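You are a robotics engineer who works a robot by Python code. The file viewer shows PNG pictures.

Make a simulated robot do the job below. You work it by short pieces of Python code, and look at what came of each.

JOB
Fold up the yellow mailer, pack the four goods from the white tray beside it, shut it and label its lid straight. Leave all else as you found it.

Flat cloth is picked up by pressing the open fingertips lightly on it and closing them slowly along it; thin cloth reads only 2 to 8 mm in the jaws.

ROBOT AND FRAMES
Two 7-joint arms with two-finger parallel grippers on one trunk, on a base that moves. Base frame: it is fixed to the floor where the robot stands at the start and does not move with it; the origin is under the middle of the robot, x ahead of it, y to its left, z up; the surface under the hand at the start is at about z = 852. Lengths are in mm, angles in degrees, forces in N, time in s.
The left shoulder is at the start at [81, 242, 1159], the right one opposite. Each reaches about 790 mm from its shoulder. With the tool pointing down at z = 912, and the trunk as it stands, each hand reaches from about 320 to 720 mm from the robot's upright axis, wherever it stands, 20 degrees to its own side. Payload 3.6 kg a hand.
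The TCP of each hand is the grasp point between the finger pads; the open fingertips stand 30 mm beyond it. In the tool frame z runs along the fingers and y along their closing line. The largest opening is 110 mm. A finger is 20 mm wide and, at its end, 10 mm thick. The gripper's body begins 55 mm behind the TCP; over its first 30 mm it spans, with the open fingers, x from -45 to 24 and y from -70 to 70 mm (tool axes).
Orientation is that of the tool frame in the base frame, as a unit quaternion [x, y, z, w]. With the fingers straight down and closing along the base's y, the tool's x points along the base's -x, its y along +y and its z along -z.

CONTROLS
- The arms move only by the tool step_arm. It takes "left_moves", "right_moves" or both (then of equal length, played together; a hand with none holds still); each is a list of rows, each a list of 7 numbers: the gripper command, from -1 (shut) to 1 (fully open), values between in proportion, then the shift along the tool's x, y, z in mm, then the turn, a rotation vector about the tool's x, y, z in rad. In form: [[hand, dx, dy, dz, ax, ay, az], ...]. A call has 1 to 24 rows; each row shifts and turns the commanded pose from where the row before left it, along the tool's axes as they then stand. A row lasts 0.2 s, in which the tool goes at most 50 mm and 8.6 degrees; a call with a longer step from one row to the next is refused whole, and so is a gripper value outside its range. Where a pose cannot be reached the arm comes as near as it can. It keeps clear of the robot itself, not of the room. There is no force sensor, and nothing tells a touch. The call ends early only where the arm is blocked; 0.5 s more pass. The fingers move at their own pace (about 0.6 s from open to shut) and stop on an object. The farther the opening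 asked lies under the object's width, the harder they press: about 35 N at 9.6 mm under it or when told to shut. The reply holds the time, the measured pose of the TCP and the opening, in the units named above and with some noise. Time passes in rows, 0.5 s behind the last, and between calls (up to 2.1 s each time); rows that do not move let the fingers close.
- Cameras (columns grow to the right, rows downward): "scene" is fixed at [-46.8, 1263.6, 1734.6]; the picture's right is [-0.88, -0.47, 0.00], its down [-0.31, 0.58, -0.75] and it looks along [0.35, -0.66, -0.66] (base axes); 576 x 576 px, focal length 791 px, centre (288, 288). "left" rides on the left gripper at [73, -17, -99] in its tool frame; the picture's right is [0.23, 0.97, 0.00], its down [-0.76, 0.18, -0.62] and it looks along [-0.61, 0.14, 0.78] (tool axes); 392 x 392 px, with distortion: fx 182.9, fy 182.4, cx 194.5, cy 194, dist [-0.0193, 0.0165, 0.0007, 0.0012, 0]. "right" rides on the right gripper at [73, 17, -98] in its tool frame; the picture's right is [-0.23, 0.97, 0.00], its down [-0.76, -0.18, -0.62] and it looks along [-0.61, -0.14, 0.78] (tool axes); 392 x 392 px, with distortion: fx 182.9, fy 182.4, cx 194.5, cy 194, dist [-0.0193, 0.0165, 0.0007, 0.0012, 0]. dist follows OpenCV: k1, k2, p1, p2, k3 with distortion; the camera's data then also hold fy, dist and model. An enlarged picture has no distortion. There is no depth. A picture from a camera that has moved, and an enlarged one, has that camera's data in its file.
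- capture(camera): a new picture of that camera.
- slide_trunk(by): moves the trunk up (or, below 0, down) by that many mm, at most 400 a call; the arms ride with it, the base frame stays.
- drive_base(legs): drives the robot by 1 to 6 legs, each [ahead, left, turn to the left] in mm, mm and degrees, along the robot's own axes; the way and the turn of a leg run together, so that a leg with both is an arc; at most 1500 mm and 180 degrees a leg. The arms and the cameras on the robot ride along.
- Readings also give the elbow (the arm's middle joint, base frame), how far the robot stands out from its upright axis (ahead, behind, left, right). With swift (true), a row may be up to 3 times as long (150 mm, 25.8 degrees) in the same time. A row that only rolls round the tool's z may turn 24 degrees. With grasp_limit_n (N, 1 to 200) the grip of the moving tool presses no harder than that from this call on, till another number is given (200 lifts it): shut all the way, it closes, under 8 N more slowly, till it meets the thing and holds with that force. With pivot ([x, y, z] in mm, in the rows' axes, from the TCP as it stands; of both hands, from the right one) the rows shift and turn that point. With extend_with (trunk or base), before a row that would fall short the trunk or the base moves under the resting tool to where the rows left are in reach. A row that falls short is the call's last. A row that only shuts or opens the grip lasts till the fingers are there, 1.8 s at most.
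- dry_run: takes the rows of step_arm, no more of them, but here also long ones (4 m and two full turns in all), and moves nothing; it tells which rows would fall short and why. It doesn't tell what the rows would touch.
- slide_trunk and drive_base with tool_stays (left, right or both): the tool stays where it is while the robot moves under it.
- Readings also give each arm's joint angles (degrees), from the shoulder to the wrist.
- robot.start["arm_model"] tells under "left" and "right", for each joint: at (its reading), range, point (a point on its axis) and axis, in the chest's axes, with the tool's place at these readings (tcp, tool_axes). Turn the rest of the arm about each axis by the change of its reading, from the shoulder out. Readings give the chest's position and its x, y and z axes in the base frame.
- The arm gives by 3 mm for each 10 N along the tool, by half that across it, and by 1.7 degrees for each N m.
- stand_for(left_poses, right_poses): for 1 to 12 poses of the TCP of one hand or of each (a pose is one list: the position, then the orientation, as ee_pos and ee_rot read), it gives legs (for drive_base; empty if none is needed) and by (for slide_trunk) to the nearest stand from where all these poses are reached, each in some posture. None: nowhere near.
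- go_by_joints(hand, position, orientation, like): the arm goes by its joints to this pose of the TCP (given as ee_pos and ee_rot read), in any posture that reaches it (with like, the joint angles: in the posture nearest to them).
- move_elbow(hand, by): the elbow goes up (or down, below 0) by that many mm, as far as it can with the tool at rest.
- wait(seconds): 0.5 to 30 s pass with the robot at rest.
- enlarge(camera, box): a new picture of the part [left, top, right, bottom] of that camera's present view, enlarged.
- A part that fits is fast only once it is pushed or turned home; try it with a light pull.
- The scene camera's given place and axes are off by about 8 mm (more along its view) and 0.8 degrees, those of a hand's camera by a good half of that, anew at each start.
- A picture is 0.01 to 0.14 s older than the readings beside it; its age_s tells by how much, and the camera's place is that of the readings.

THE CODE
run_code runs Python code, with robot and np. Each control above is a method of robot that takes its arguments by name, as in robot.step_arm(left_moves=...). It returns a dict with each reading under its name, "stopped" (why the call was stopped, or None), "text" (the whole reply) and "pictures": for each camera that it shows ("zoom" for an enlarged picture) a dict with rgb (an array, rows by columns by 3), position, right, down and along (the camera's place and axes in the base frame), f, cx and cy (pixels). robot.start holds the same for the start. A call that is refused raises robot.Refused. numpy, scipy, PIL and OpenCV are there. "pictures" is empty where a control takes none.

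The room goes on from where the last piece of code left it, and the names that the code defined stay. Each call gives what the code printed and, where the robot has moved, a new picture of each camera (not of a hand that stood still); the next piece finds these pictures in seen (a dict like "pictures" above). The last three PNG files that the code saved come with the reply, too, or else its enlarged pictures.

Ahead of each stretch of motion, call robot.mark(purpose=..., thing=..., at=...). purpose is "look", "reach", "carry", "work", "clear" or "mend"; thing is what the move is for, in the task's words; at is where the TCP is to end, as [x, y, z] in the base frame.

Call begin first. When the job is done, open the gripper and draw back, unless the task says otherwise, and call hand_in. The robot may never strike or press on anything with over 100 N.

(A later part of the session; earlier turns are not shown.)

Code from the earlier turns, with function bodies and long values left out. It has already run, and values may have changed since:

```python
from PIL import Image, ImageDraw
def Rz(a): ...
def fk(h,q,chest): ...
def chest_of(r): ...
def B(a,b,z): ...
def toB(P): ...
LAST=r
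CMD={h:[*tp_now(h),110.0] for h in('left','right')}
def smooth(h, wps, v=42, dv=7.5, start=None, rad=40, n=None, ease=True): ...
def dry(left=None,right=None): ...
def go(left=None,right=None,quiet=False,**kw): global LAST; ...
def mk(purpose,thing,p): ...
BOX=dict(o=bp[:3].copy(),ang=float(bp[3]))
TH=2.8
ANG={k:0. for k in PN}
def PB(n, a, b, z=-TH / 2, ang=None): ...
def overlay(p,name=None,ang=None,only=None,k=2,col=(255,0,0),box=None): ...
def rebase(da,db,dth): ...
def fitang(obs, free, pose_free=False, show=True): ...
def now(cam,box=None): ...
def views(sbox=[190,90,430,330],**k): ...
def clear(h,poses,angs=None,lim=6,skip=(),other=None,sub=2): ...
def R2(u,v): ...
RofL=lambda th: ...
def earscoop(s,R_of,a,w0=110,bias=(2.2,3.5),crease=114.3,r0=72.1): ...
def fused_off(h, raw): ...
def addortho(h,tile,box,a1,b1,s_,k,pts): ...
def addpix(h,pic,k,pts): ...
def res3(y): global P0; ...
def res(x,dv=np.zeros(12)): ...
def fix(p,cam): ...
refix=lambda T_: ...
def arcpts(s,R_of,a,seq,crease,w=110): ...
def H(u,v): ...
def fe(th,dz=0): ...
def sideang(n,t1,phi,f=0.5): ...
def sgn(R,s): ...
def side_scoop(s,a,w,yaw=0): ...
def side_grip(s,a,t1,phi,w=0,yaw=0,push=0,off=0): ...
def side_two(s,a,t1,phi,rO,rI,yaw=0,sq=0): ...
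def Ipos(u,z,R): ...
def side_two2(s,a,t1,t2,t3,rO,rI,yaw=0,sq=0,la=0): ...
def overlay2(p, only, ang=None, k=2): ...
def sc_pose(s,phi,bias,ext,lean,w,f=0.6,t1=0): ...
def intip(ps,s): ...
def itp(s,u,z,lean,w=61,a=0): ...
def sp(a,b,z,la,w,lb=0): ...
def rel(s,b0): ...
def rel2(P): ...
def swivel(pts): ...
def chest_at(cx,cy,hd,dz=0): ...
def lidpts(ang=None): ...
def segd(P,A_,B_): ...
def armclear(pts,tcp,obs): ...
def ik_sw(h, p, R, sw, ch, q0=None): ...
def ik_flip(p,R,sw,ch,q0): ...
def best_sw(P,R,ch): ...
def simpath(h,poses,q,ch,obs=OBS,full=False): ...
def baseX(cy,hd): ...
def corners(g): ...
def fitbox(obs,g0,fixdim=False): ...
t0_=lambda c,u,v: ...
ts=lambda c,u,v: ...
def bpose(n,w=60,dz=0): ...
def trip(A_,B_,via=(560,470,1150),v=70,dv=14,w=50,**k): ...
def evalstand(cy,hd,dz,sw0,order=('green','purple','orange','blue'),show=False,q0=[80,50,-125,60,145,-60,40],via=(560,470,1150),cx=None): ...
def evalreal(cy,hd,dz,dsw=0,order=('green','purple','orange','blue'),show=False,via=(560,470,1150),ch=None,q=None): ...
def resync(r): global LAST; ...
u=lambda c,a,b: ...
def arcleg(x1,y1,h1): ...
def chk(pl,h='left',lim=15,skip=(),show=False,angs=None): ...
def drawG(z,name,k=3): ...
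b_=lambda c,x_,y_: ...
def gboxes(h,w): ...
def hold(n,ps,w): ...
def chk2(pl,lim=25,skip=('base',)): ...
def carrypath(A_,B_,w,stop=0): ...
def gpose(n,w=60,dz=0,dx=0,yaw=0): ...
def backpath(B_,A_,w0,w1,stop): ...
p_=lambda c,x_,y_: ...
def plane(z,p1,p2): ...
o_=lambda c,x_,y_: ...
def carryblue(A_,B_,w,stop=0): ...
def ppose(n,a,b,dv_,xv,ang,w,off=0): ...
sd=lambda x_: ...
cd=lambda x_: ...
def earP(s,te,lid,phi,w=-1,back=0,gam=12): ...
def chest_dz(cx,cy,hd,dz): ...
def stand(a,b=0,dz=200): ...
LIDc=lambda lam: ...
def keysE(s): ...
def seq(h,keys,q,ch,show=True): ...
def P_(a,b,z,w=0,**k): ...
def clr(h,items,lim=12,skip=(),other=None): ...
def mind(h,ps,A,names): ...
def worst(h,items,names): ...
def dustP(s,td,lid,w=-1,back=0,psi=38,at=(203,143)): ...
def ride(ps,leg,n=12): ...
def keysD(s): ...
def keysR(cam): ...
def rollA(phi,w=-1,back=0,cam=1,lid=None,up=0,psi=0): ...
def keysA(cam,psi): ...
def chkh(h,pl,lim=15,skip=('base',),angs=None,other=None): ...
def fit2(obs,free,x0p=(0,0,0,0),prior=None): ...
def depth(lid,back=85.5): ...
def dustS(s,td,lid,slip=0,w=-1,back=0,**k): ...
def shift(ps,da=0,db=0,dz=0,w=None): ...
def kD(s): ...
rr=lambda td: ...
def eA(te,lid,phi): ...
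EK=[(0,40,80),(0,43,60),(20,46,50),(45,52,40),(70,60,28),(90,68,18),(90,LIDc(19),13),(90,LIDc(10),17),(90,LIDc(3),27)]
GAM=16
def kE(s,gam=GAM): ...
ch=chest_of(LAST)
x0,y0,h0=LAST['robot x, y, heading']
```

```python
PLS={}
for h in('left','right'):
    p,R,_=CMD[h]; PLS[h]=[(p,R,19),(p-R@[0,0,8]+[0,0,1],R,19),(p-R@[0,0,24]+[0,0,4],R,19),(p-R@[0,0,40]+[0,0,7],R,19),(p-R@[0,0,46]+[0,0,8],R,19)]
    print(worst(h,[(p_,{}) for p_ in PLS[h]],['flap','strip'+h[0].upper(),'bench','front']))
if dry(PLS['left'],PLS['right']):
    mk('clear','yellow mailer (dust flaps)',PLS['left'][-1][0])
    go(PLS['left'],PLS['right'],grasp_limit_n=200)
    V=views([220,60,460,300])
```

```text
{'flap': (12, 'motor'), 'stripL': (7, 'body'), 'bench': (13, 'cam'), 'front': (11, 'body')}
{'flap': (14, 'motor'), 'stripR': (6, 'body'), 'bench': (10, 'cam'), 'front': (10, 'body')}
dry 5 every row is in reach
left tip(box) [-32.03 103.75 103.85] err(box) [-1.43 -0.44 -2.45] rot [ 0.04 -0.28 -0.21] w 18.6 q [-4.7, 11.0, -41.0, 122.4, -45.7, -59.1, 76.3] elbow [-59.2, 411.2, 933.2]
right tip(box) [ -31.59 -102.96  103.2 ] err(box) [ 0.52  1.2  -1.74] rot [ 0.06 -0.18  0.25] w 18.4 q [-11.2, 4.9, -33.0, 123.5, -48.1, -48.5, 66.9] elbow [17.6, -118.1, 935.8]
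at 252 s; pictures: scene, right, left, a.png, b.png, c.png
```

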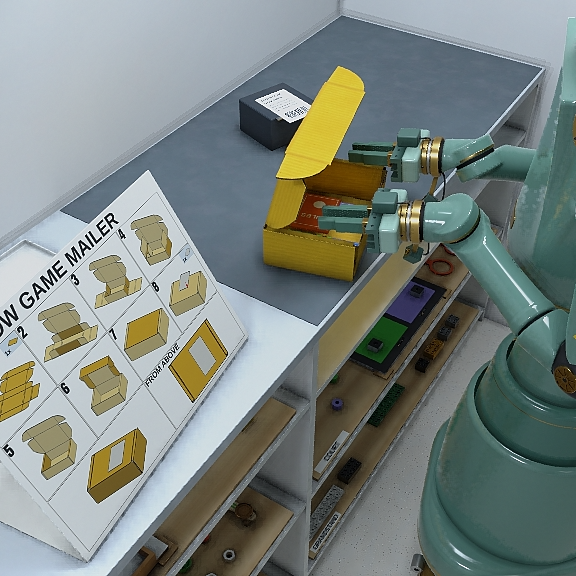

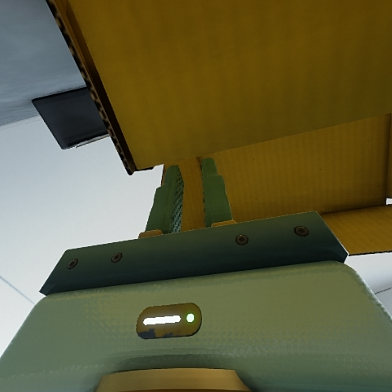

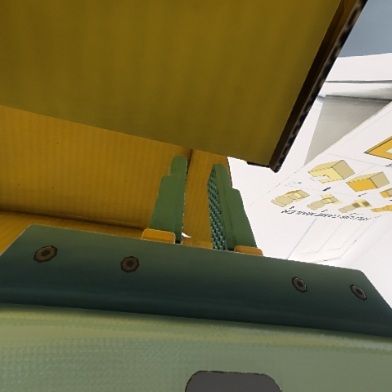

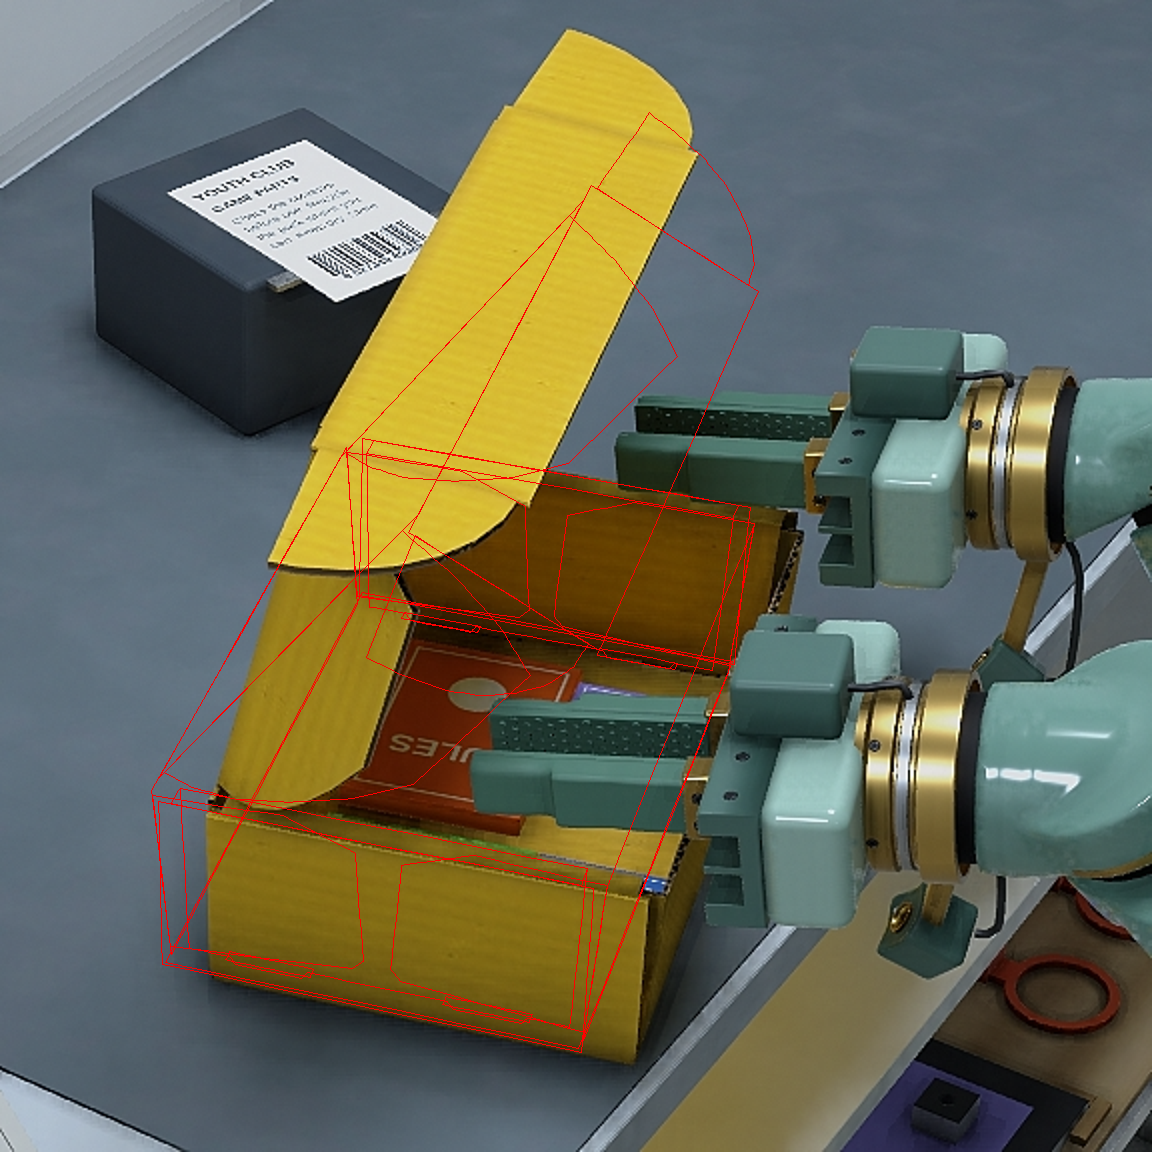

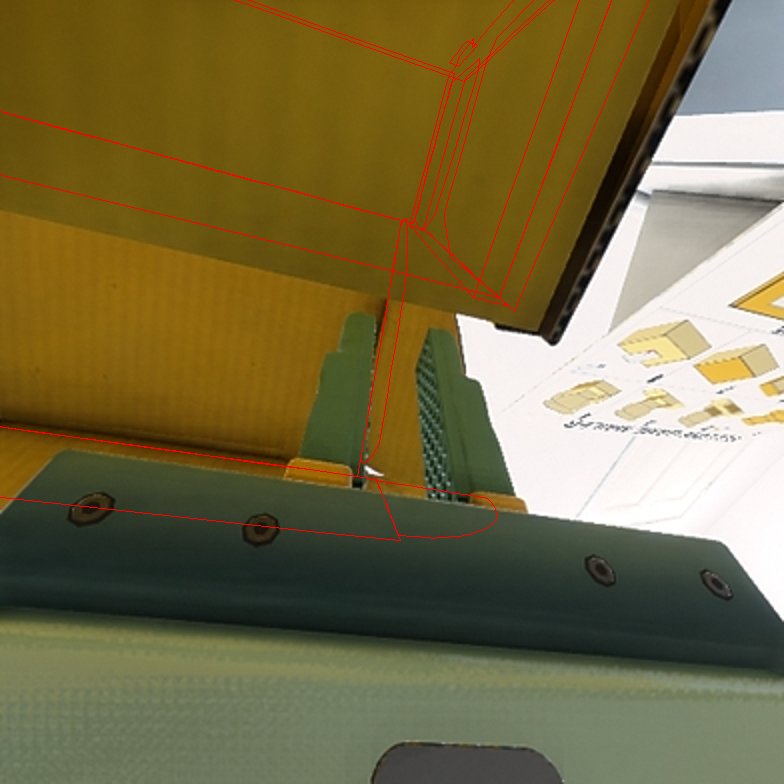

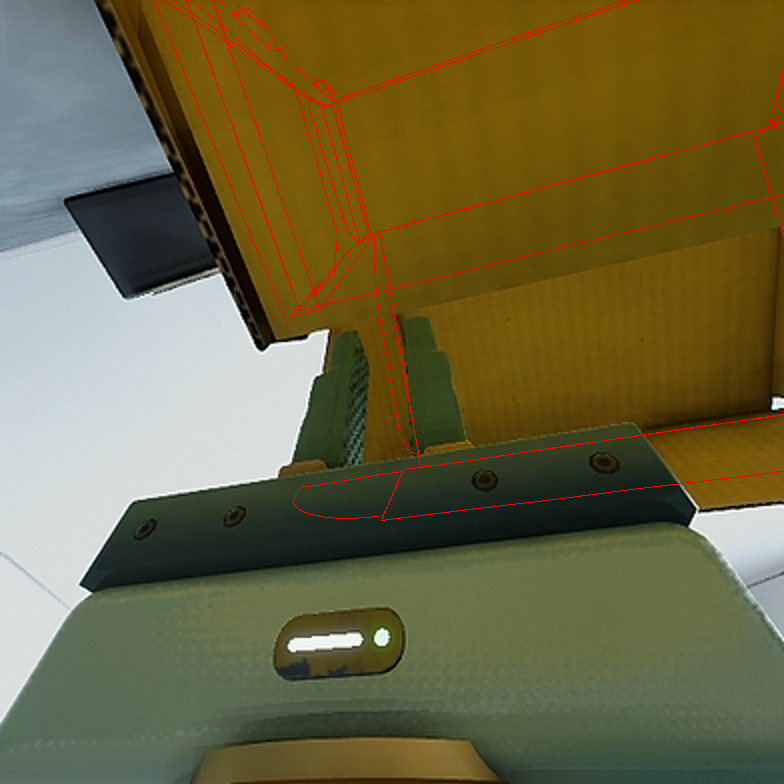

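```python
z1=now('scene',[250,150,370,290]); z2=now('scene',[255,160,325,230])
Image.fromarray(z2['rgb']).resize((1152,1152),Image.BICUBIC).save('b.png')
s=V['s']
obs=[(s,'cherryR',(310.5,-184.3),*H(595,30)),(s,'cherryL',(310.5,184.3),*H(270,566)),(s,'flap',(375.8,-118.4),*H(697,153)),(s,'flap',(375.8,118.4),*H(529,505)),
 (s,'outerL',(-77.2,121.6),*H(636,1061)),(s,'outerL',(-77.2,194.8),*H(645,897)),(s,'outerL',(77.2,194.8),*H(209,814)),(s,'outerL',(77.2,121.6),*H(212,977)),(s,'outerR',(-77.2,-194.8),*H(795,513)),(s,'front',(-146.3,-115.3),*H(802,532)),
 (s,'dustL',(215,172),*H(367,765)),(s,'dustL',(281,172),*H(413,610))]
ANG['dustL']=ANG['dustR']=55
fitang(obs,['lid','flap','dustL'],True); ANG['dustR']=ANG['dustL']
overlay(s,'a.png'); overlay(V['r'],'c.png')
```

```text
{'lid': np.float64(19.4), 'flap': np.float64(79.6), 'dustL': np.float64(53.1), 'da': np.float64(-18.7), 'db': np.float64(-1.4), 'dth': np.float64(-0.4)} max res 5.5 {'o': array([430.68, 217.09, 855.3 ]), 'ang': np.float64(11.105299233489143)}
at 252 s; pictures: b.png, a.png, c.png
```

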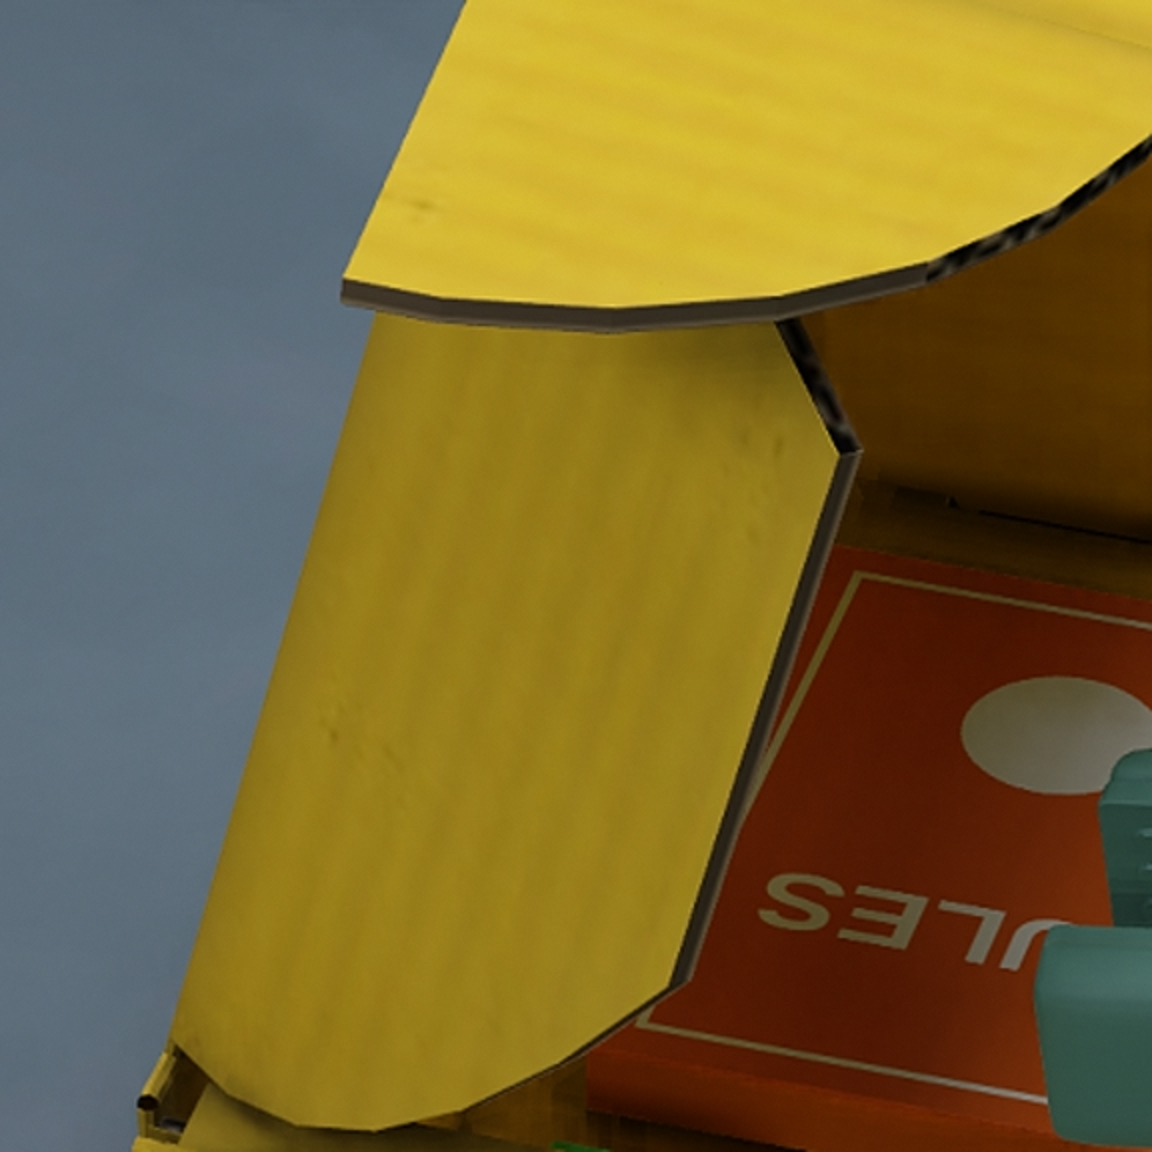

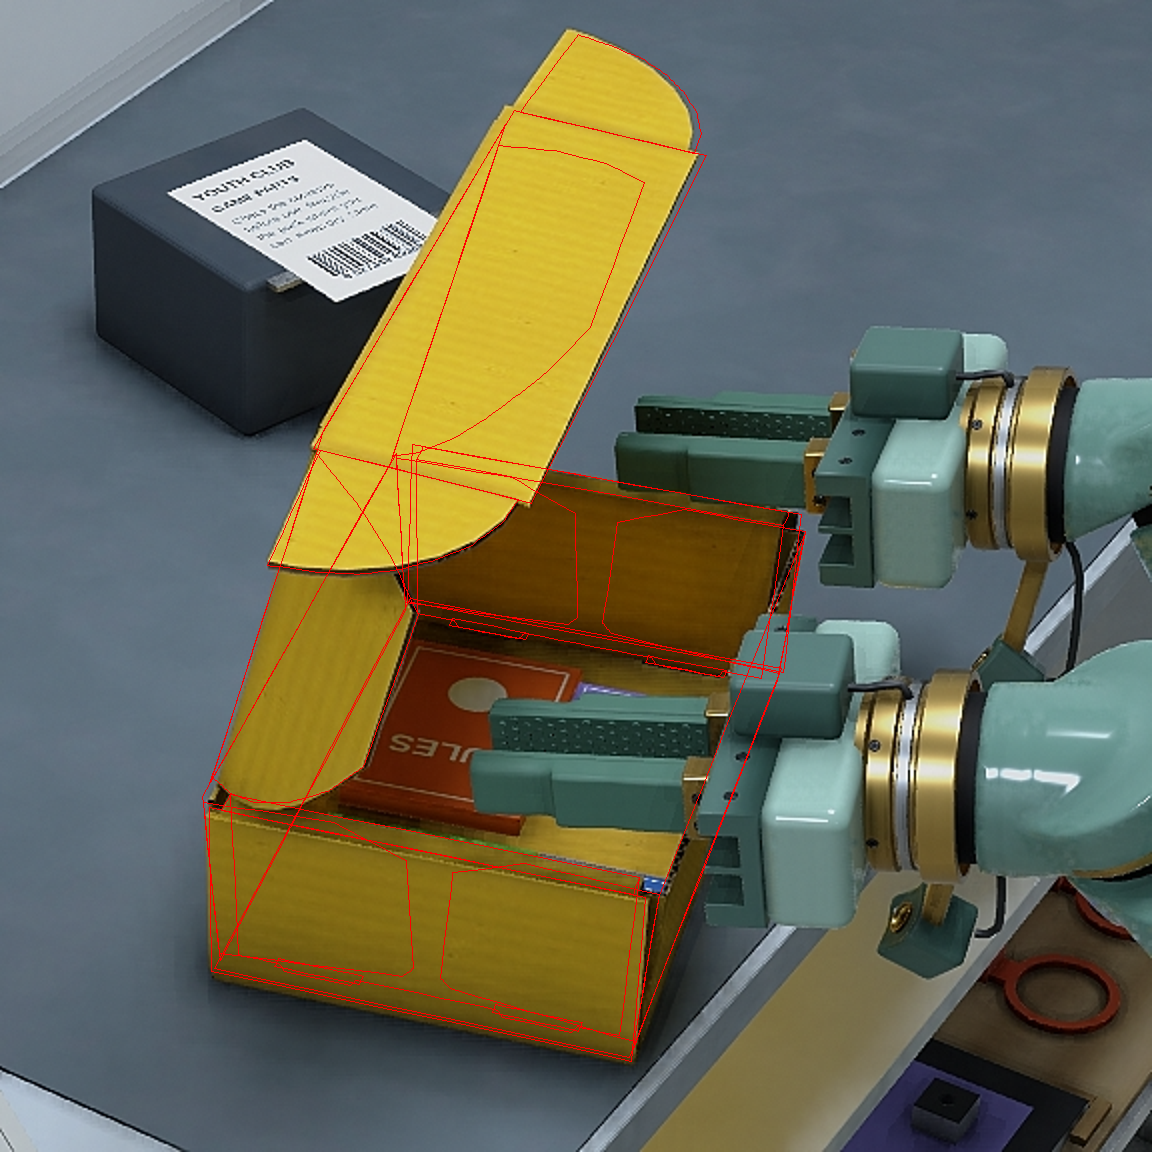

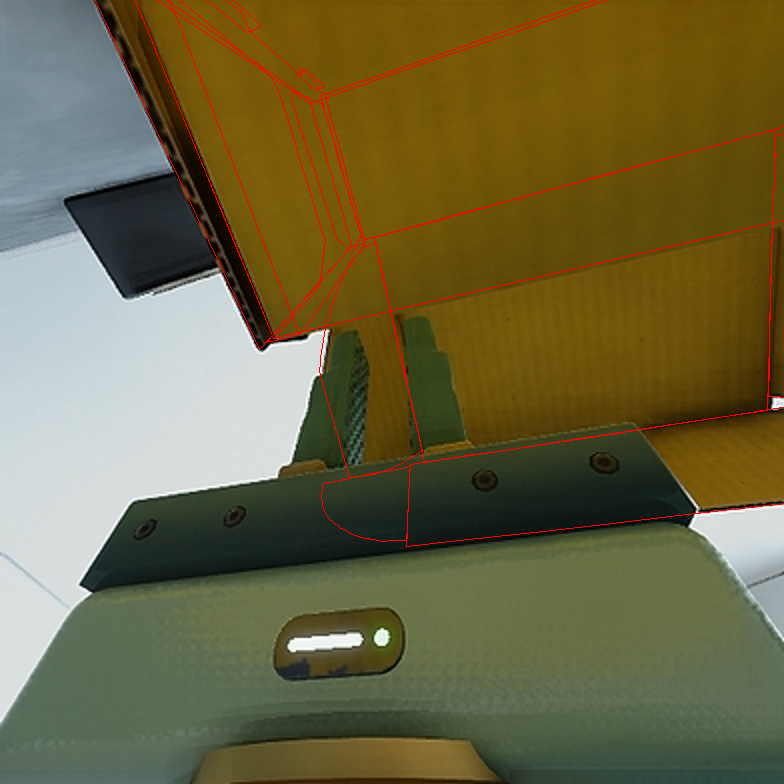

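```python
print(gboxes('left',60))
def lidpt(lid,u,n,back=None):
    A=dict(ANG,lid=lid); 
    if back is not None: A['back']=back
    return PB('lid',148.7+u,0,n-TH/2,ang=A)
def bite(s,lid,bside,w,u=100,n=36,pitch=0,da=0,dz=0,yaw=0):
    # lower fingertip centre at lid coords (u,n); its inner side face at |b|=bside
    c=lidpt(lid,u,n); z_=np.array([cd(pitch),0,sd(pitch)]); up=np.array([-sd(pitch),0,cd(pitch)]); x_=np.array([0,s,0.])
    Rb=Rz(yaw*s)@np.column_stack([x_,np.cross(z_,x_),z_]); tip=np.array([c[0]+da,s*(bside+10),c[2]+dz])+up*(w/2+5)
    R=Rz(BOX['ang'])@Rb; return (B(*tip)-R@[0,0,30],R,w)
names=lambda S:['flap','cherry'+S,'lid','strip'+S,'front','dust'+S,'bench','board']
for lid,bs,w,n,td in [(19.4,158,78,28,52),(19.4,130,70,32,70),(19.4,105.5,63,36,95),(30,105.5,63,36,95),(40,105.5,63,37,95),(48,105.5,62,38,95),(53,105.5,61,40,95),(58,105.5,60,42,95)]:
    ps=bite(1,lid,bs,w,n=n); A=dict(lid=lid,dustL=td,dustR=td)
    w_=worst('left',[(ps,A)],names('L'))
    print(lid,bs,w,toB(ps[0]+ps[1]@[0,0,30]).round(),'ridge',lidpt(lid,155.3,0).round(),{k:'%d%s'%(v[0],v[1]) for k,v in w_.items() if v[0]<40},'depth',depth(lid))
print('bench edge a at b=+-120:',[toB(np.array([302+0.075*(y-112),y,852.5])).round() for y in(85,200,320)])
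```

```text
{'tip+': ((0, 35.0, 19), (10, 5, 11)), 'shank+': ((0, 37.5, -16), (10, 7.5, 24)), 'clamp+': ((0, 37.0, -47), (13, 9, 8)), 'tip-': ((0, -35.0, 19), (10, 5, 11)), 'shank-': ((0, -37.5, -16), (10, 7.5, 24)), 'clamp-': ((0, -37.0, -47), (13, 9, 8)), 'body': ((0, 0, -83), (23.5, 70, 28)), 'motor': ((-34, 0, -86), (11, 19, 26)), 'flange': ((0, 0, -160), (40, 40, 50)), 'cam': ((83, -19, -110), (19, 19, 19)), 'brk': ((52, -12, -122), (16, 9, 10))}
19.4 158 78 [ 29. 168. 204.] ridge [ 42.   0. 221.] {'flap': '30motor', 'cherryL': '22tip+', 'dustL': '9shank-'} depth (np.float64(-0.4), None)
19.4 130 70 [ 25. 140. 199.] ridge [ 42.   0. 221.] {'flap': '17tip+', 'cherryL': '13tip+', 'lid': '30tip+', 'dustL': '-1shank-'} depth (np.float64(-0.4), None)
19.4 105.5 63 [ 21. 116. 195.] ridge [ 42.   0. 221.] {'flap': '5tip+', 'cherryL': '6tip+', 'lid': '20tip+', 'dustL': '0tip-'} depth (np.float64(-0.4), None)
30 105.5 63 [  6. 116. 182.] ridge [ 15.   0. 211.] {'flap': '4tip+', 'cherryL': '3tip+', 'lid': '8tip+', 'stripL': '39body', 'dustL': '0tip-'} depth (np.float64(1.9), np.float64(52.0))
40 105.5 63 [ -6. 116. 167.] ridge [ -8.   0. 197.] {'flap': '0tip+', 'cherryL': '1tip+', 'lid': '0tip+', 'stripL': '30body', 'front': '29body', 'dustL': '0tip-'} depth (np.float64(5.8), np.float64(25.0))
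48 105.5 62 [-15. 116. 153.] ridge [-25.   0. 184.] {'flap': '-1tip+', 'cherryL': '1tip+', 'lid': '-1tip+', 'stripL': '28body', 'front': '23body', 'dustL': '0tip-'} depth (np.float64(9.6), np.float64(-6.0))
53 105.5 61 [-20. 116. 143.] ridge [-35.   0. 174.] {'flap': '-2tip+', 'cherryL': '-1tip+', 'lid': '-2tip+', 'stripL': '24shank-', 'front': '23body', 'dustL': '0tip-'} depth (np.float64(13.6), np.float64(-16.0))
58 105.5 60 [-24. 116. 132.] ridge [-43.   0. 163.] {'flap': '-3tip+', 'cherryL': '-1tip+', 'lid': '-3tip+', 'stripL': '13shank-', 'front': '17shank-', 'dustL': '0tip-'} depth (np.float64(18.2), np.float64(-29.0))
bench edge a at b=+-120: [array([-154., -104.,   -3.]), array([-123.,    7.,   -3.]), array([-91., 123.,  -3.])]
at 252 s; pictures: none, as the robot has not moved
```

```python
def kB(s,gam=GAM): return [('prebite',bite(s,19.4,158,80,n=28,da=-75)),('bite',bite(s,19.4,158,80,n=28)),('in',bite(s,19.4,105.5,66)),('low',bite(s,52,105.5,66,n=40)),('E0',earP(s,0,52,45,gam=gam))]+[('' if i not in(1,3,4,6) else 'E%d'%i,earP(s,*k,gam=gam)) for i,k in enumerate([(20,54,42),(45,57,35),(70,62,26),(90,68,18),(90,LIDc(19),13),(90,LIDc(10),17),(90,LIDc(4),25)])]
ch=chest_of(LAST); back=125
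chb=(ch[0]-Rz(12)@np.array([back,0,0]),ch[1])
for h,s_ in(('left',1),('right',-1)):
    q0=np.array(LAST[h+'_joint angles'],float); K=kB(s_)
    q1=seq(h,K[:1],q0,chb); p,R,pts,_=fk(h,q1,chb); sw0=swivel(pts); print('sw0',sw0)
    seq(h,K[1:],q1,chb)
    q,c,pts=ik_sw(h,p,R,s_*128,chb,q1); print(' swivel 128 elbow',toB(pts[3]).round(),c)
    seq(h,K[1:],q,chb)
```

```text
l prebite e 0.0 [ 28.  36. -51. 124. -20. -74.   3.] elbow [-417.  408.  149.] wrist [-266.  168.  205.] board 272 min|j6| 61 dq 6
sw0 130.19594737889219
l bite e 0.0 [ 38.  32. -52. 109. -18. -65.   3.] elbow [-373.  389.  163.] wrist [-191.  168.  205.] board 211 min|j6| 65 dq 7
l in e 0.0 [ 38.  24. -55. 107. -21. -70.   2.] elbow [-364.  347.  146.] wrist [-199.  116.  196.] board 225 min|j6| 67 dq 4
l low e 0.0 [ 30.  25. -57. 108. -31. -70.   9.] elbow [-401.  355.  127.] wrist [-239.  116.  147.] board 247 min|j6| 69 dq 5
l E0 e 0.0 [ 21.  19. -53. 116. -36. -90.   9.] elbow [-438.  322.  100.] wrist [-283.   86.  165.] board 269 min|j6| 77 dq 6
l E1 e 0.0 [ 12.  10. -40. 123. -23. -83.  28.] elbow [-480.  281.   81.] wrist [-291.   96.  199.] board 301 min|j6| 83 dq 3
l E3 e 0.0 [  2.   1. -28. 127.  -7. -75.  46.] elbow [-528.  235.   74.] wrist [-300.  118.  209.] board 311 min|j6| 74 dq 2
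l E4 e 0.0 [ -1.   4. -30. 125. -14. -66.  49.] elbow [-546.  250.   74.] wrist [-311.  118.  180.] board 311 min|j6| 66 dq 0
l E6 e 0.0 [  -5.    5.  -29.   97. -101.  -35.  118.] elbow [-569.  253.   76.] wrist [-318.  118.   22.] board 281 min|j6| 29 dq 30
 swivel 128 elbow [-412.  413.  155.] 2.8110744521610353e-28
l bite e 0.0 [ 40.  33. -54. 109. -17. -67.   5.] elbow [-368.  394.  169.] wrist [-191.  168.  205.] board 211 min|j6| 66 dq 7
l in e 0.0 [ 39.  25. -57. 107. -20. -71.   4.] elbow [-360.  352.  151.] wrist [-199.  116.  196.] board 225 min|j6| 69 dq 4
l low e 0.0 [ 32.  26. -59. 108. -30. -72.  11.] elbow [-395.  359.  132.] wrist [-239.  116.  147.] board 247 min|j6| 71 dq 4
l E0 e 0.0 [ 23.  20. -55. 116. -35. -92.  11.] elbow [-431.  327.  104.] wrist [-283.   86.  165.] board 269 min|j6| 78 dq 6
l E1 e 0.0 [ 13.  12. -42. 123. -21. -85.  31.] elbow [-473.  288.   83.] wrist [-291.   96.  199.] board 301 min|j6| 85 dq 3
l E3 e 0.0 [  3.   3. -29. 127.  -7. -76.  49.] elbow [-523.  245.   74.] wrist [-300.  118.  209.] board 311 min|j6| 76 dq 2
l E4 e 0.0 [ -0.   6. -31. 125. -14. -68.  52.] elbow [-541.  260.   74.] wrist [-311.  118.  180.] board 311 min|j6| 68 dq 0
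l E6 e 0.2 [ -4.   7. -31.  97. -98. -37. 117.] elbow [-564.  262.   76.] wrist [-318.  118.   22.] board 281 min|j6| 33 dq 27
r prebite e 0.0 [ 21.  33. -43. 126. -22. -70.  -4.] elbow [-432. -393.  130.] wrist [-266. -168.  205.] board 474 min|j6| 51 dq 6
sw0 -137.35258495798104
r bite e 0.0 [ 32.  29. -44. 111. -20. -62.  -5.] elbow [-383. -375.  143.] wrist [-191. -168.  205.] board 461 min|j6| 61 dq 7
r in e 0.0 [ 32.  21. -47. 108. -24. -66.  -4.] elbow [-377. -333.  128.] wrist [-199. -115.  196.] board 417 min|j6| 64 dq 4
r low e 0.0 [ 24.  23. -49. 109. -35. -65.   3.] elbow [-417. -341.  111.] wrist [-239. -115.  147.] board 422 min|j6| 64 dq 5
r E0 e 0.0 [ 15.  16. -46. 117. -42. -83.   3.] elbow [-457. -305.   88.] wrist [-283.  -86.  165.] board 434 min|j6| 71 dq 5
r E1 e 0.0 [  7.   6. -34. 124. -27. -77.  21.] elbow [-498. -256.   75.] wrist [-291.  -96.  199.] board 452 min|j6| 77 dq 3
r E3 e 0.0 [ -2.  -5. -23. 128.  -9. -71.  37.] elbow [-543. -204.   76.] wrist [-300. -118.  209.] board 461 min|j6| 70 dq 3
r E4 e 0.0 [ -5.  -2. -24. 126. -15. -62.  41.] elbow [-562. -219.   76.] wrist [-311. -118.  180.] board 470 min|j6| 61 dq 0
r E6 e 0.2 [  -8.    2.  -24.   98. -109.  -31.  120.] elbow [-576. -239.   77.] wrist [-319. -118.   22.] board 450 min|j6| 11 dq 44
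 swivel 128 elbow [-408. -415.  155.] 8.391717085681102e-27
r bite e 0.0 [ 38.  34. -53. 111. -17. -68.   5.] elbow [-365. -396.  168.] wrist [-191. -168.  205.] board 461 min|j6| 67 dq 7
r in e 0.0 [ 38.  26. -55. 108. -21. -72.   4.] elbow [-356. -354.  150.] wrist [-199. -115.  196.] board 417 min|j6| 69 dq 4
r low e 0.0 [ 30.  27. -58. 109. -30. -73.  11.] elbow [-392. -361.  131.] wrist [-239. -115.  147.] board 422 min|j6| 72 dq 4
r E0 e 0.0 [ 21.  21. -54. 117. -35. -92.  11.] elbow [-429. -329.  103.] wrist [-283.  -86.  165.] board 434 min|j6| 79 dq 6
r E1 e 0.0 [ 12.  12. -41. 124. -22. -86.  31.] elbow [-471. -290.   83.] wrist [-291.  -96.  199.] board 452 min|j6| 85 dq 3
r E3 e 0.0 [  2.   4. -28. 128.  -7. -77.  49.] elbow [-522. -247.   74.] wrist [-300. -118.  209.] board 461 min|j6| 76 dq 3
r E4 e 0.0 [ -1.   6. -30. 126. -15. -68.  53.] elbow [-539. -262.   75.] wrist [-311. -118.  180.] board 470 min|j6| 68 dq 0
r E6 e 0.2 [ -5.   7. -30.  98. -97. -38. 117.] elbow [-561. -266.   77.] wrist [-318. -118.   22.] board 450 min|j6| 34 dq 26
at 252 s; pictures: none, as the robot has not moved
```

```python
pb={h:bite(s_,19.4,160,80,n=28,da=-72) for h,s_ in(('left',1),('right',-1))}
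mk('mend','yellow mailer (dust flaps that sprang out)',pb['left'][0])
r=robot.drive_base(legs=[[-125,0,0]]); resync(r); print(r['stopped'],r['robot x, y, heading'])
PLS={h:smooth(h,[pb[h]],v=40,dv=8.3) for h in pb}
for h in pb: chkh(h,PLS[h],lim=25,other=PLS['right' if h=='left' else 'left'])
if dry(PLS['left'],PLS['right']):
    go(PLS['left'],PLS['right'])
    V=views([220,50,460,290])
```

```text
None [-143.3, 103.9, 12.0]
left rows 13 ik err 0.1 board 269 margins [ 63.  35.  96.  19. 119.  90. 100.] min|j6| 60.0 end q [ 28.  36. -51. 124. -19. -74.   3.] elbow [-415.  410.  150.]
left close: {('table', 'cam'): (24.9, 0)}
right rows 13 ik err 0.1 board 470 margins [ 57.  29. 104.  18. 118.  94. 109.] min|j6| 51.0 end q [ 22.  34. -43. 126. -21. -70.  -3.] elbow [-429. -396.  132.]
right close: {}
dry 13 every row is in reach
left tip(box) [-44.35 170.48 204.7 ] err(box) [-1.37  0.45 -0.6 ] rot [0.06 0.23 0.05] w 79.4 q [28.0, 35.5, -50.8, 124.2, -19.4, -73.7, 2.3] elbow [-56.1, 536.9, 1003.2]
right tip(box) [ -43.83 -169.4   205.58] err(box) [-0.86  0.63  0.15] rot [ 0.   -0.03 -0.06] w 79.4 q [21.2, 33.5, -43.1, 125.6, -21.7, -69.6, -3.4] elbow [82.1, -253.5, 986.4]
at 258 s; pictures: scene, right, left, a.png, b.png, c.png
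```

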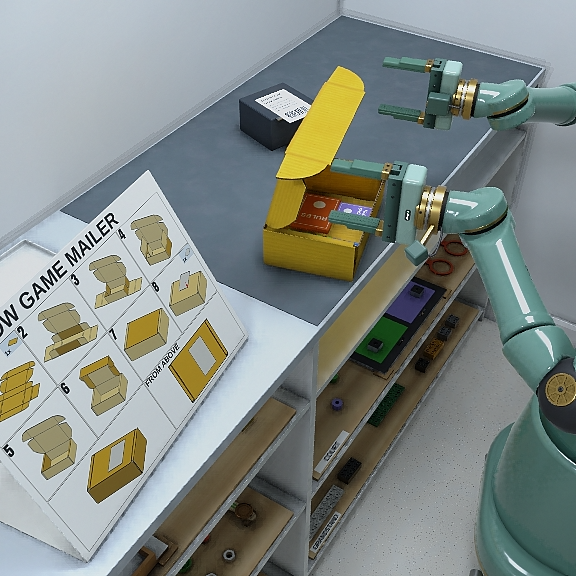

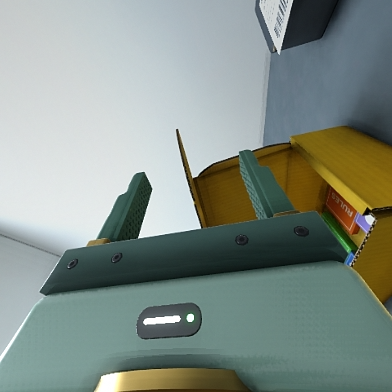

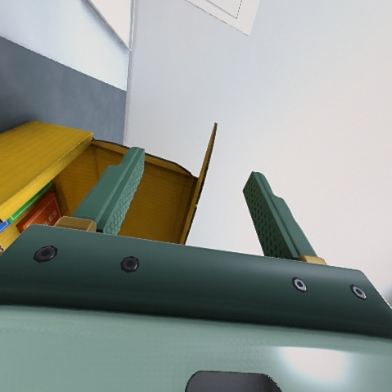

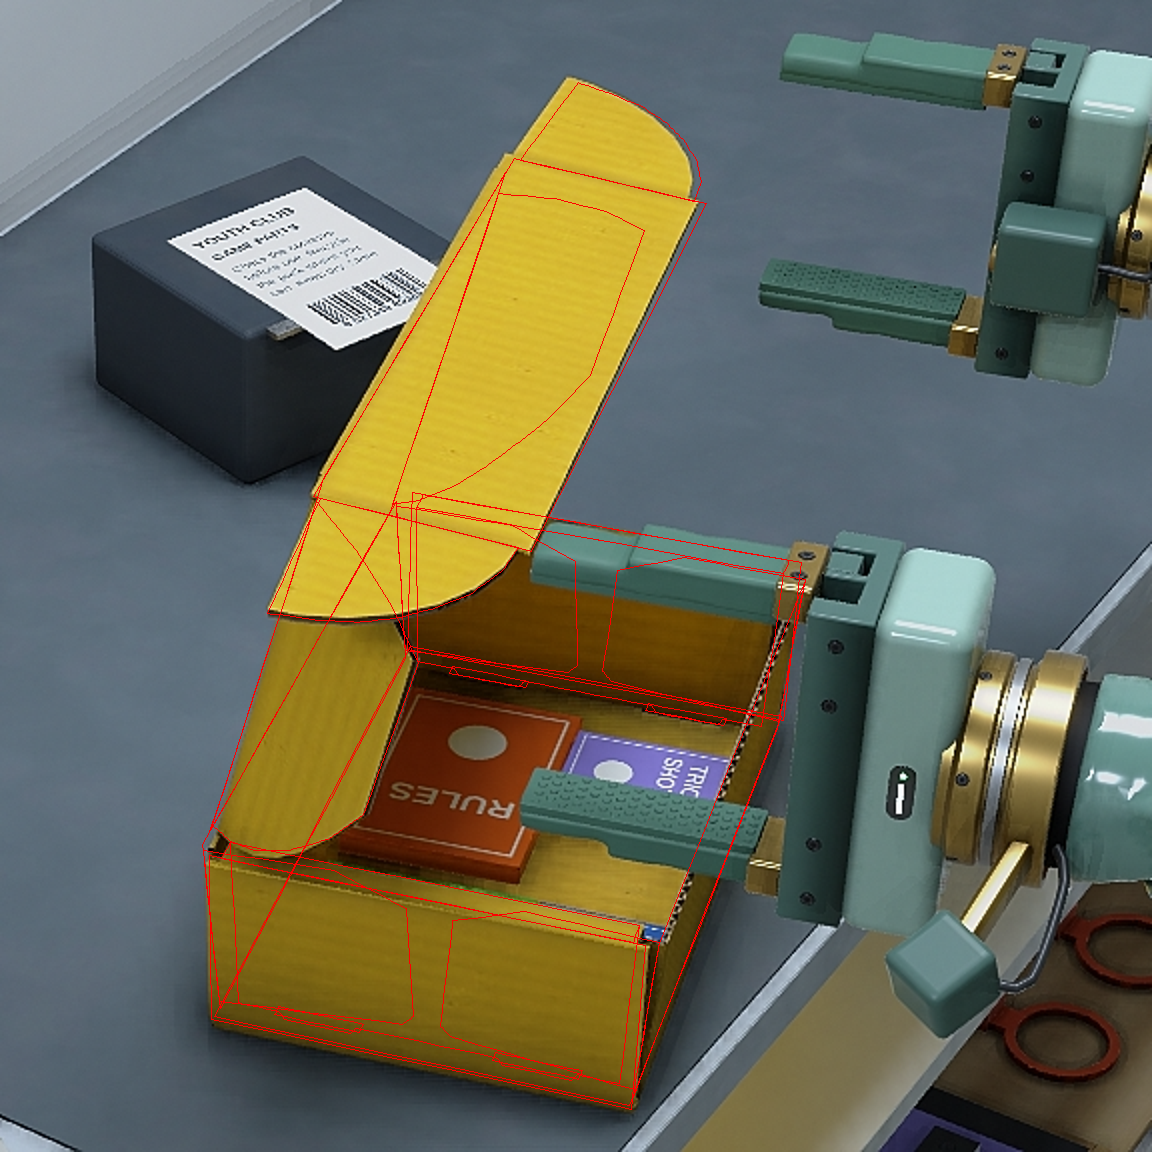

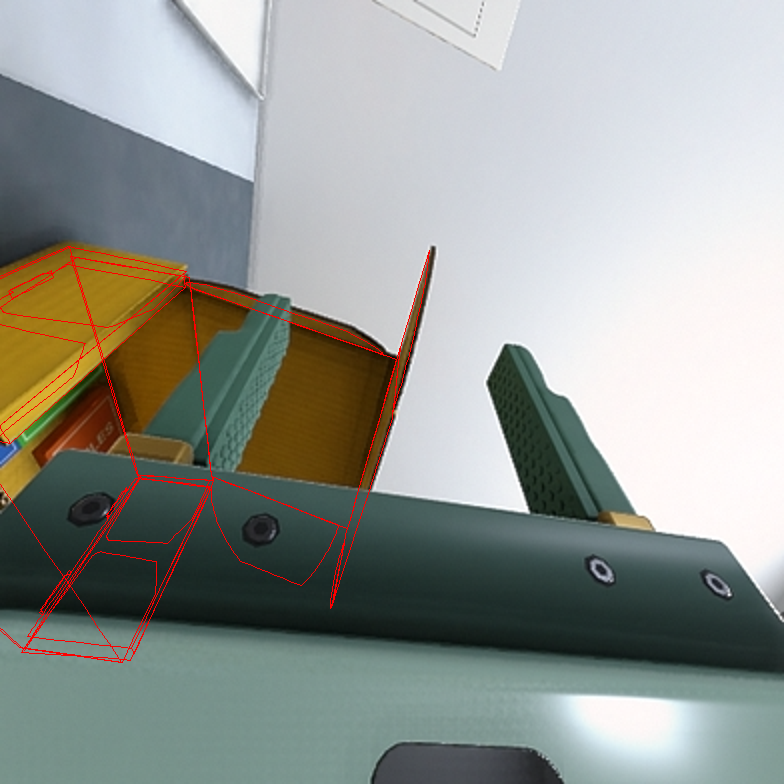

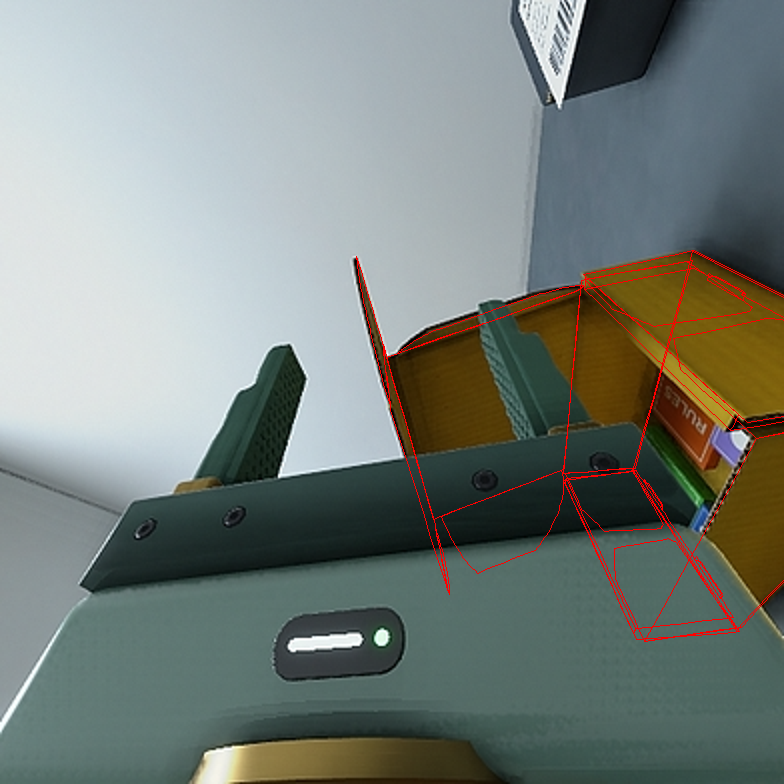

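```python
s=V['s']; l=V['l']; r_=V['r']
obs=[(s,'cherryR',(310.5,-184.3,-TH),*H(569,77)),(s,'cherryL',(310.5,184.3),*H(269,614)),(s,'flap',(375.8,-118.4,-TH),*H(697,200)),(s,'flap',(375.8,118.4),*H(529,553)),
 (s,'outerL',(-77.2,121.6,-TH),*H(635,1108)),(s,'outerL',(-77.2,194.8,-TH),*H(645,945)),(s,'outerL',(77.2,194.8,-TH),*H(209,862)),(s,'outerL',(77.2,121.6,-TH),*H(212,1023)),
 (s,'dustL',(215,172,-TH),*H(363,815)),(s,'dustL',(281,172,-TH),*H(411,659)),(s,'back',(148.7,115.3),*H(213,848)),
 (l,'cherryL',(310.5,184.3),*H(433,247)),(l,'outerL',(77.2,194.8,-TH),*H(186,266)),(l,'outerL',(77.2,121.6,-TH),*H(77,242)),
 (r_,'cherryR',(310.5,-184.3),*H(356,257)),(r_,'outerR',(77.2,-194.8,-TH),*H(584,273)),(r_,'outerR',(77.2,-121.6,-TH),*H(692,251)),(r_,'outerR',(-77.2,-194.8,-TH),*H(738,417)),(r_,'front',(-146.3,-115.3),*H(753,436))]
fitang(obs,['back','lid','flap','dustL','front'],True); ANG['dustR']=ANG['dustL']
zl=now('left',[80,100,240,260]); zr=now('right',[160,100,320,260])
overlay(s,'a.png'); overlay(zl,'b.png'); overlay(zr,'c.png')
```

```text
{'back': np.float64(88.9), 'lid': np.float64(14.2), 'flap': np.float64(82.8), 'dustL': np.float64(51.1), 'front': np.float64(85.7), 'da': np.float64(1.2), 'db': np.float64(0.9), 'dth': np.float64(0.6)} max res 4.8 {'o': array([431.74, 218.17, 855.3 ]), 'ang': np.float64(11.718105993094214)}
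at 258 s; pictures: a.png, b.png, c.png
```

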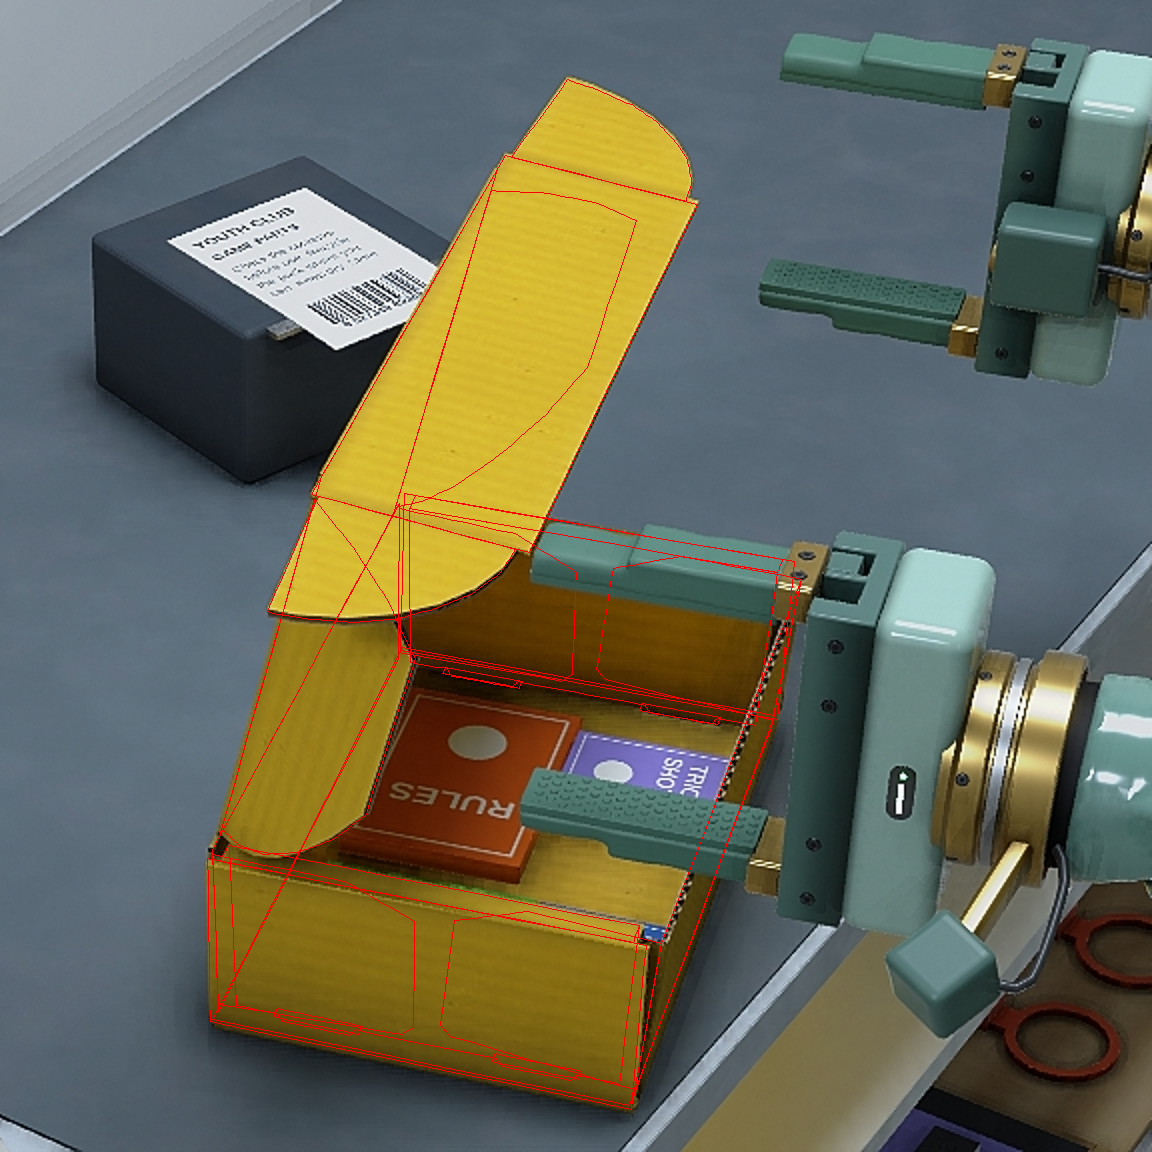

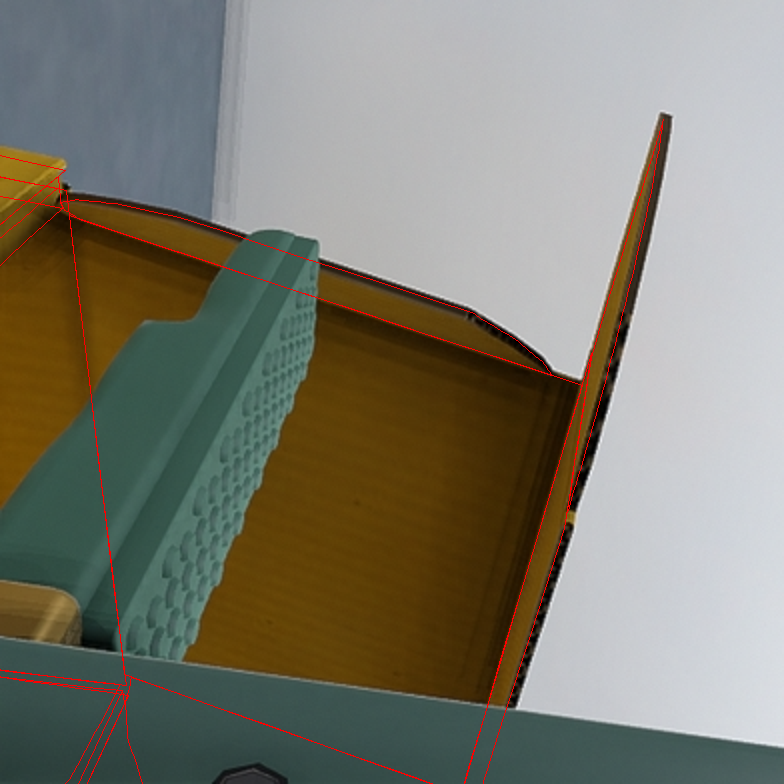

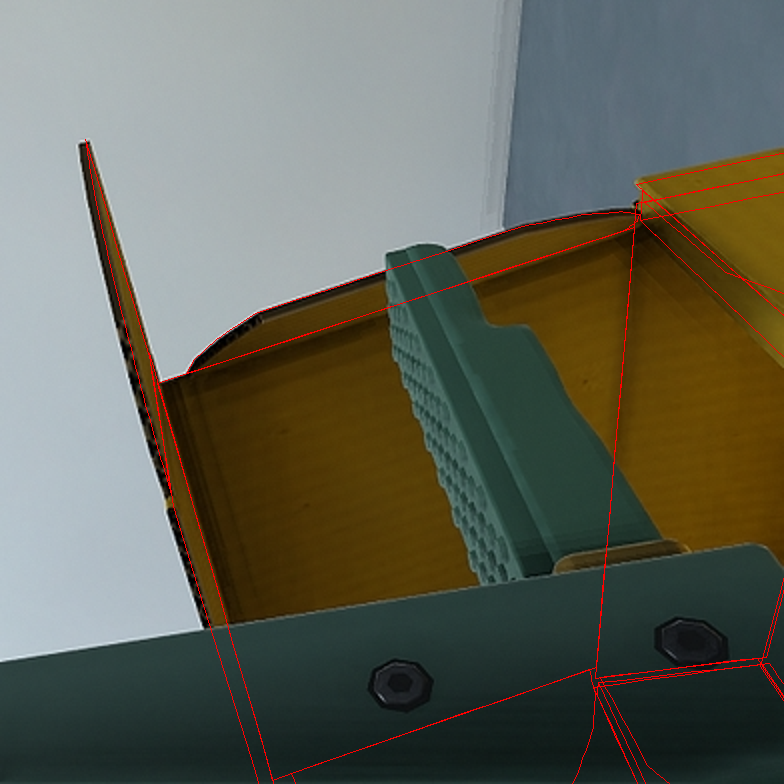

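```python
LIDc=lambda lam: 180-ANG['back']-lam
l0=ANG['lid']; PLS={}
for h,s_ in(('left',1),('right',-1)):
    a1=smooth(h,[bite(s_,l0,157,80,n=27)],v=30,ease=False)
    a2=[bite(s_,l0,bs,w,n=n) for bs,w,n in((148,77,26.5),(136,73,30),(124,70,33.5),(114,67,35.5),(108,67,36),(105.5,67,36))]
    PLS[h]=a1+a2
tds=[51]*3+[52,65,77,85,92,96]
angs=[dict(dustL=t,dustR=t) for t in tds]
for h in PLS: chkh(h,PLS[h],lim=10,angs=angs,other=PLS['right' if h=='left' else 'left'])
if dry(PLS['left'],PLS['right']):
    mk('mend','yellow mailer (dust flaps)',PLS['left'][-1][0])
    go(PLS['left'],PLS['right']); ANG['dustL']=ANG['dustR']=95
    V=views([220,50,460,290])
```

```text
left rows 9 ik err 0.2 board 213 margins [ 97.  46.  93.  25. 142.  93. 170.] min|j6| 66.0 end q [ 37.  23. -54. 107. -22. -71.   2.] elbow [-363.  348.  144.]
left close: {('dustL', 'tip-'): (0.2, 6), ('dustL', 'shank-'): (-0.6, 6)}
right rows 9 ik err 0.2 board 417 margins [ 91.  45. 100.  23. 141.  97. 167.] min|j6| 61.0 end q [ 32.  22. -47. 108. -23. -66.  -5.] elbow [-380. -332.  131.]
right close: {('dustR', 'tip+'): (0.3, 6), ('dustR', 'shank+'): (-0.6, 6)}
dry 9 every row is in reach
left tip(box) [ 17.97 116.48 198.3 ] err(box) [-1.84  0.87 -0.55] rot [0.19 0.16 0.21] w 66.8 q [37.1, 22.9, -54.1, 107.4, -21.2, -71.3, 1.4] elbow [7.4, 485.7, 999.2]
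right tip(box) [  18.17 -114.79  199.06] err(box) [-1.64  0.82  0.08] rot [-0.23 -0.09 -0.22] w 67.1 q [32.2, 22.2, -47.6, 108.8, -23.4, -66.4, -4.2] elbow [124.9, -185.9, 984.7]
at 260 s; pictures: scene, right, left, a.png, b.png, c.png
```

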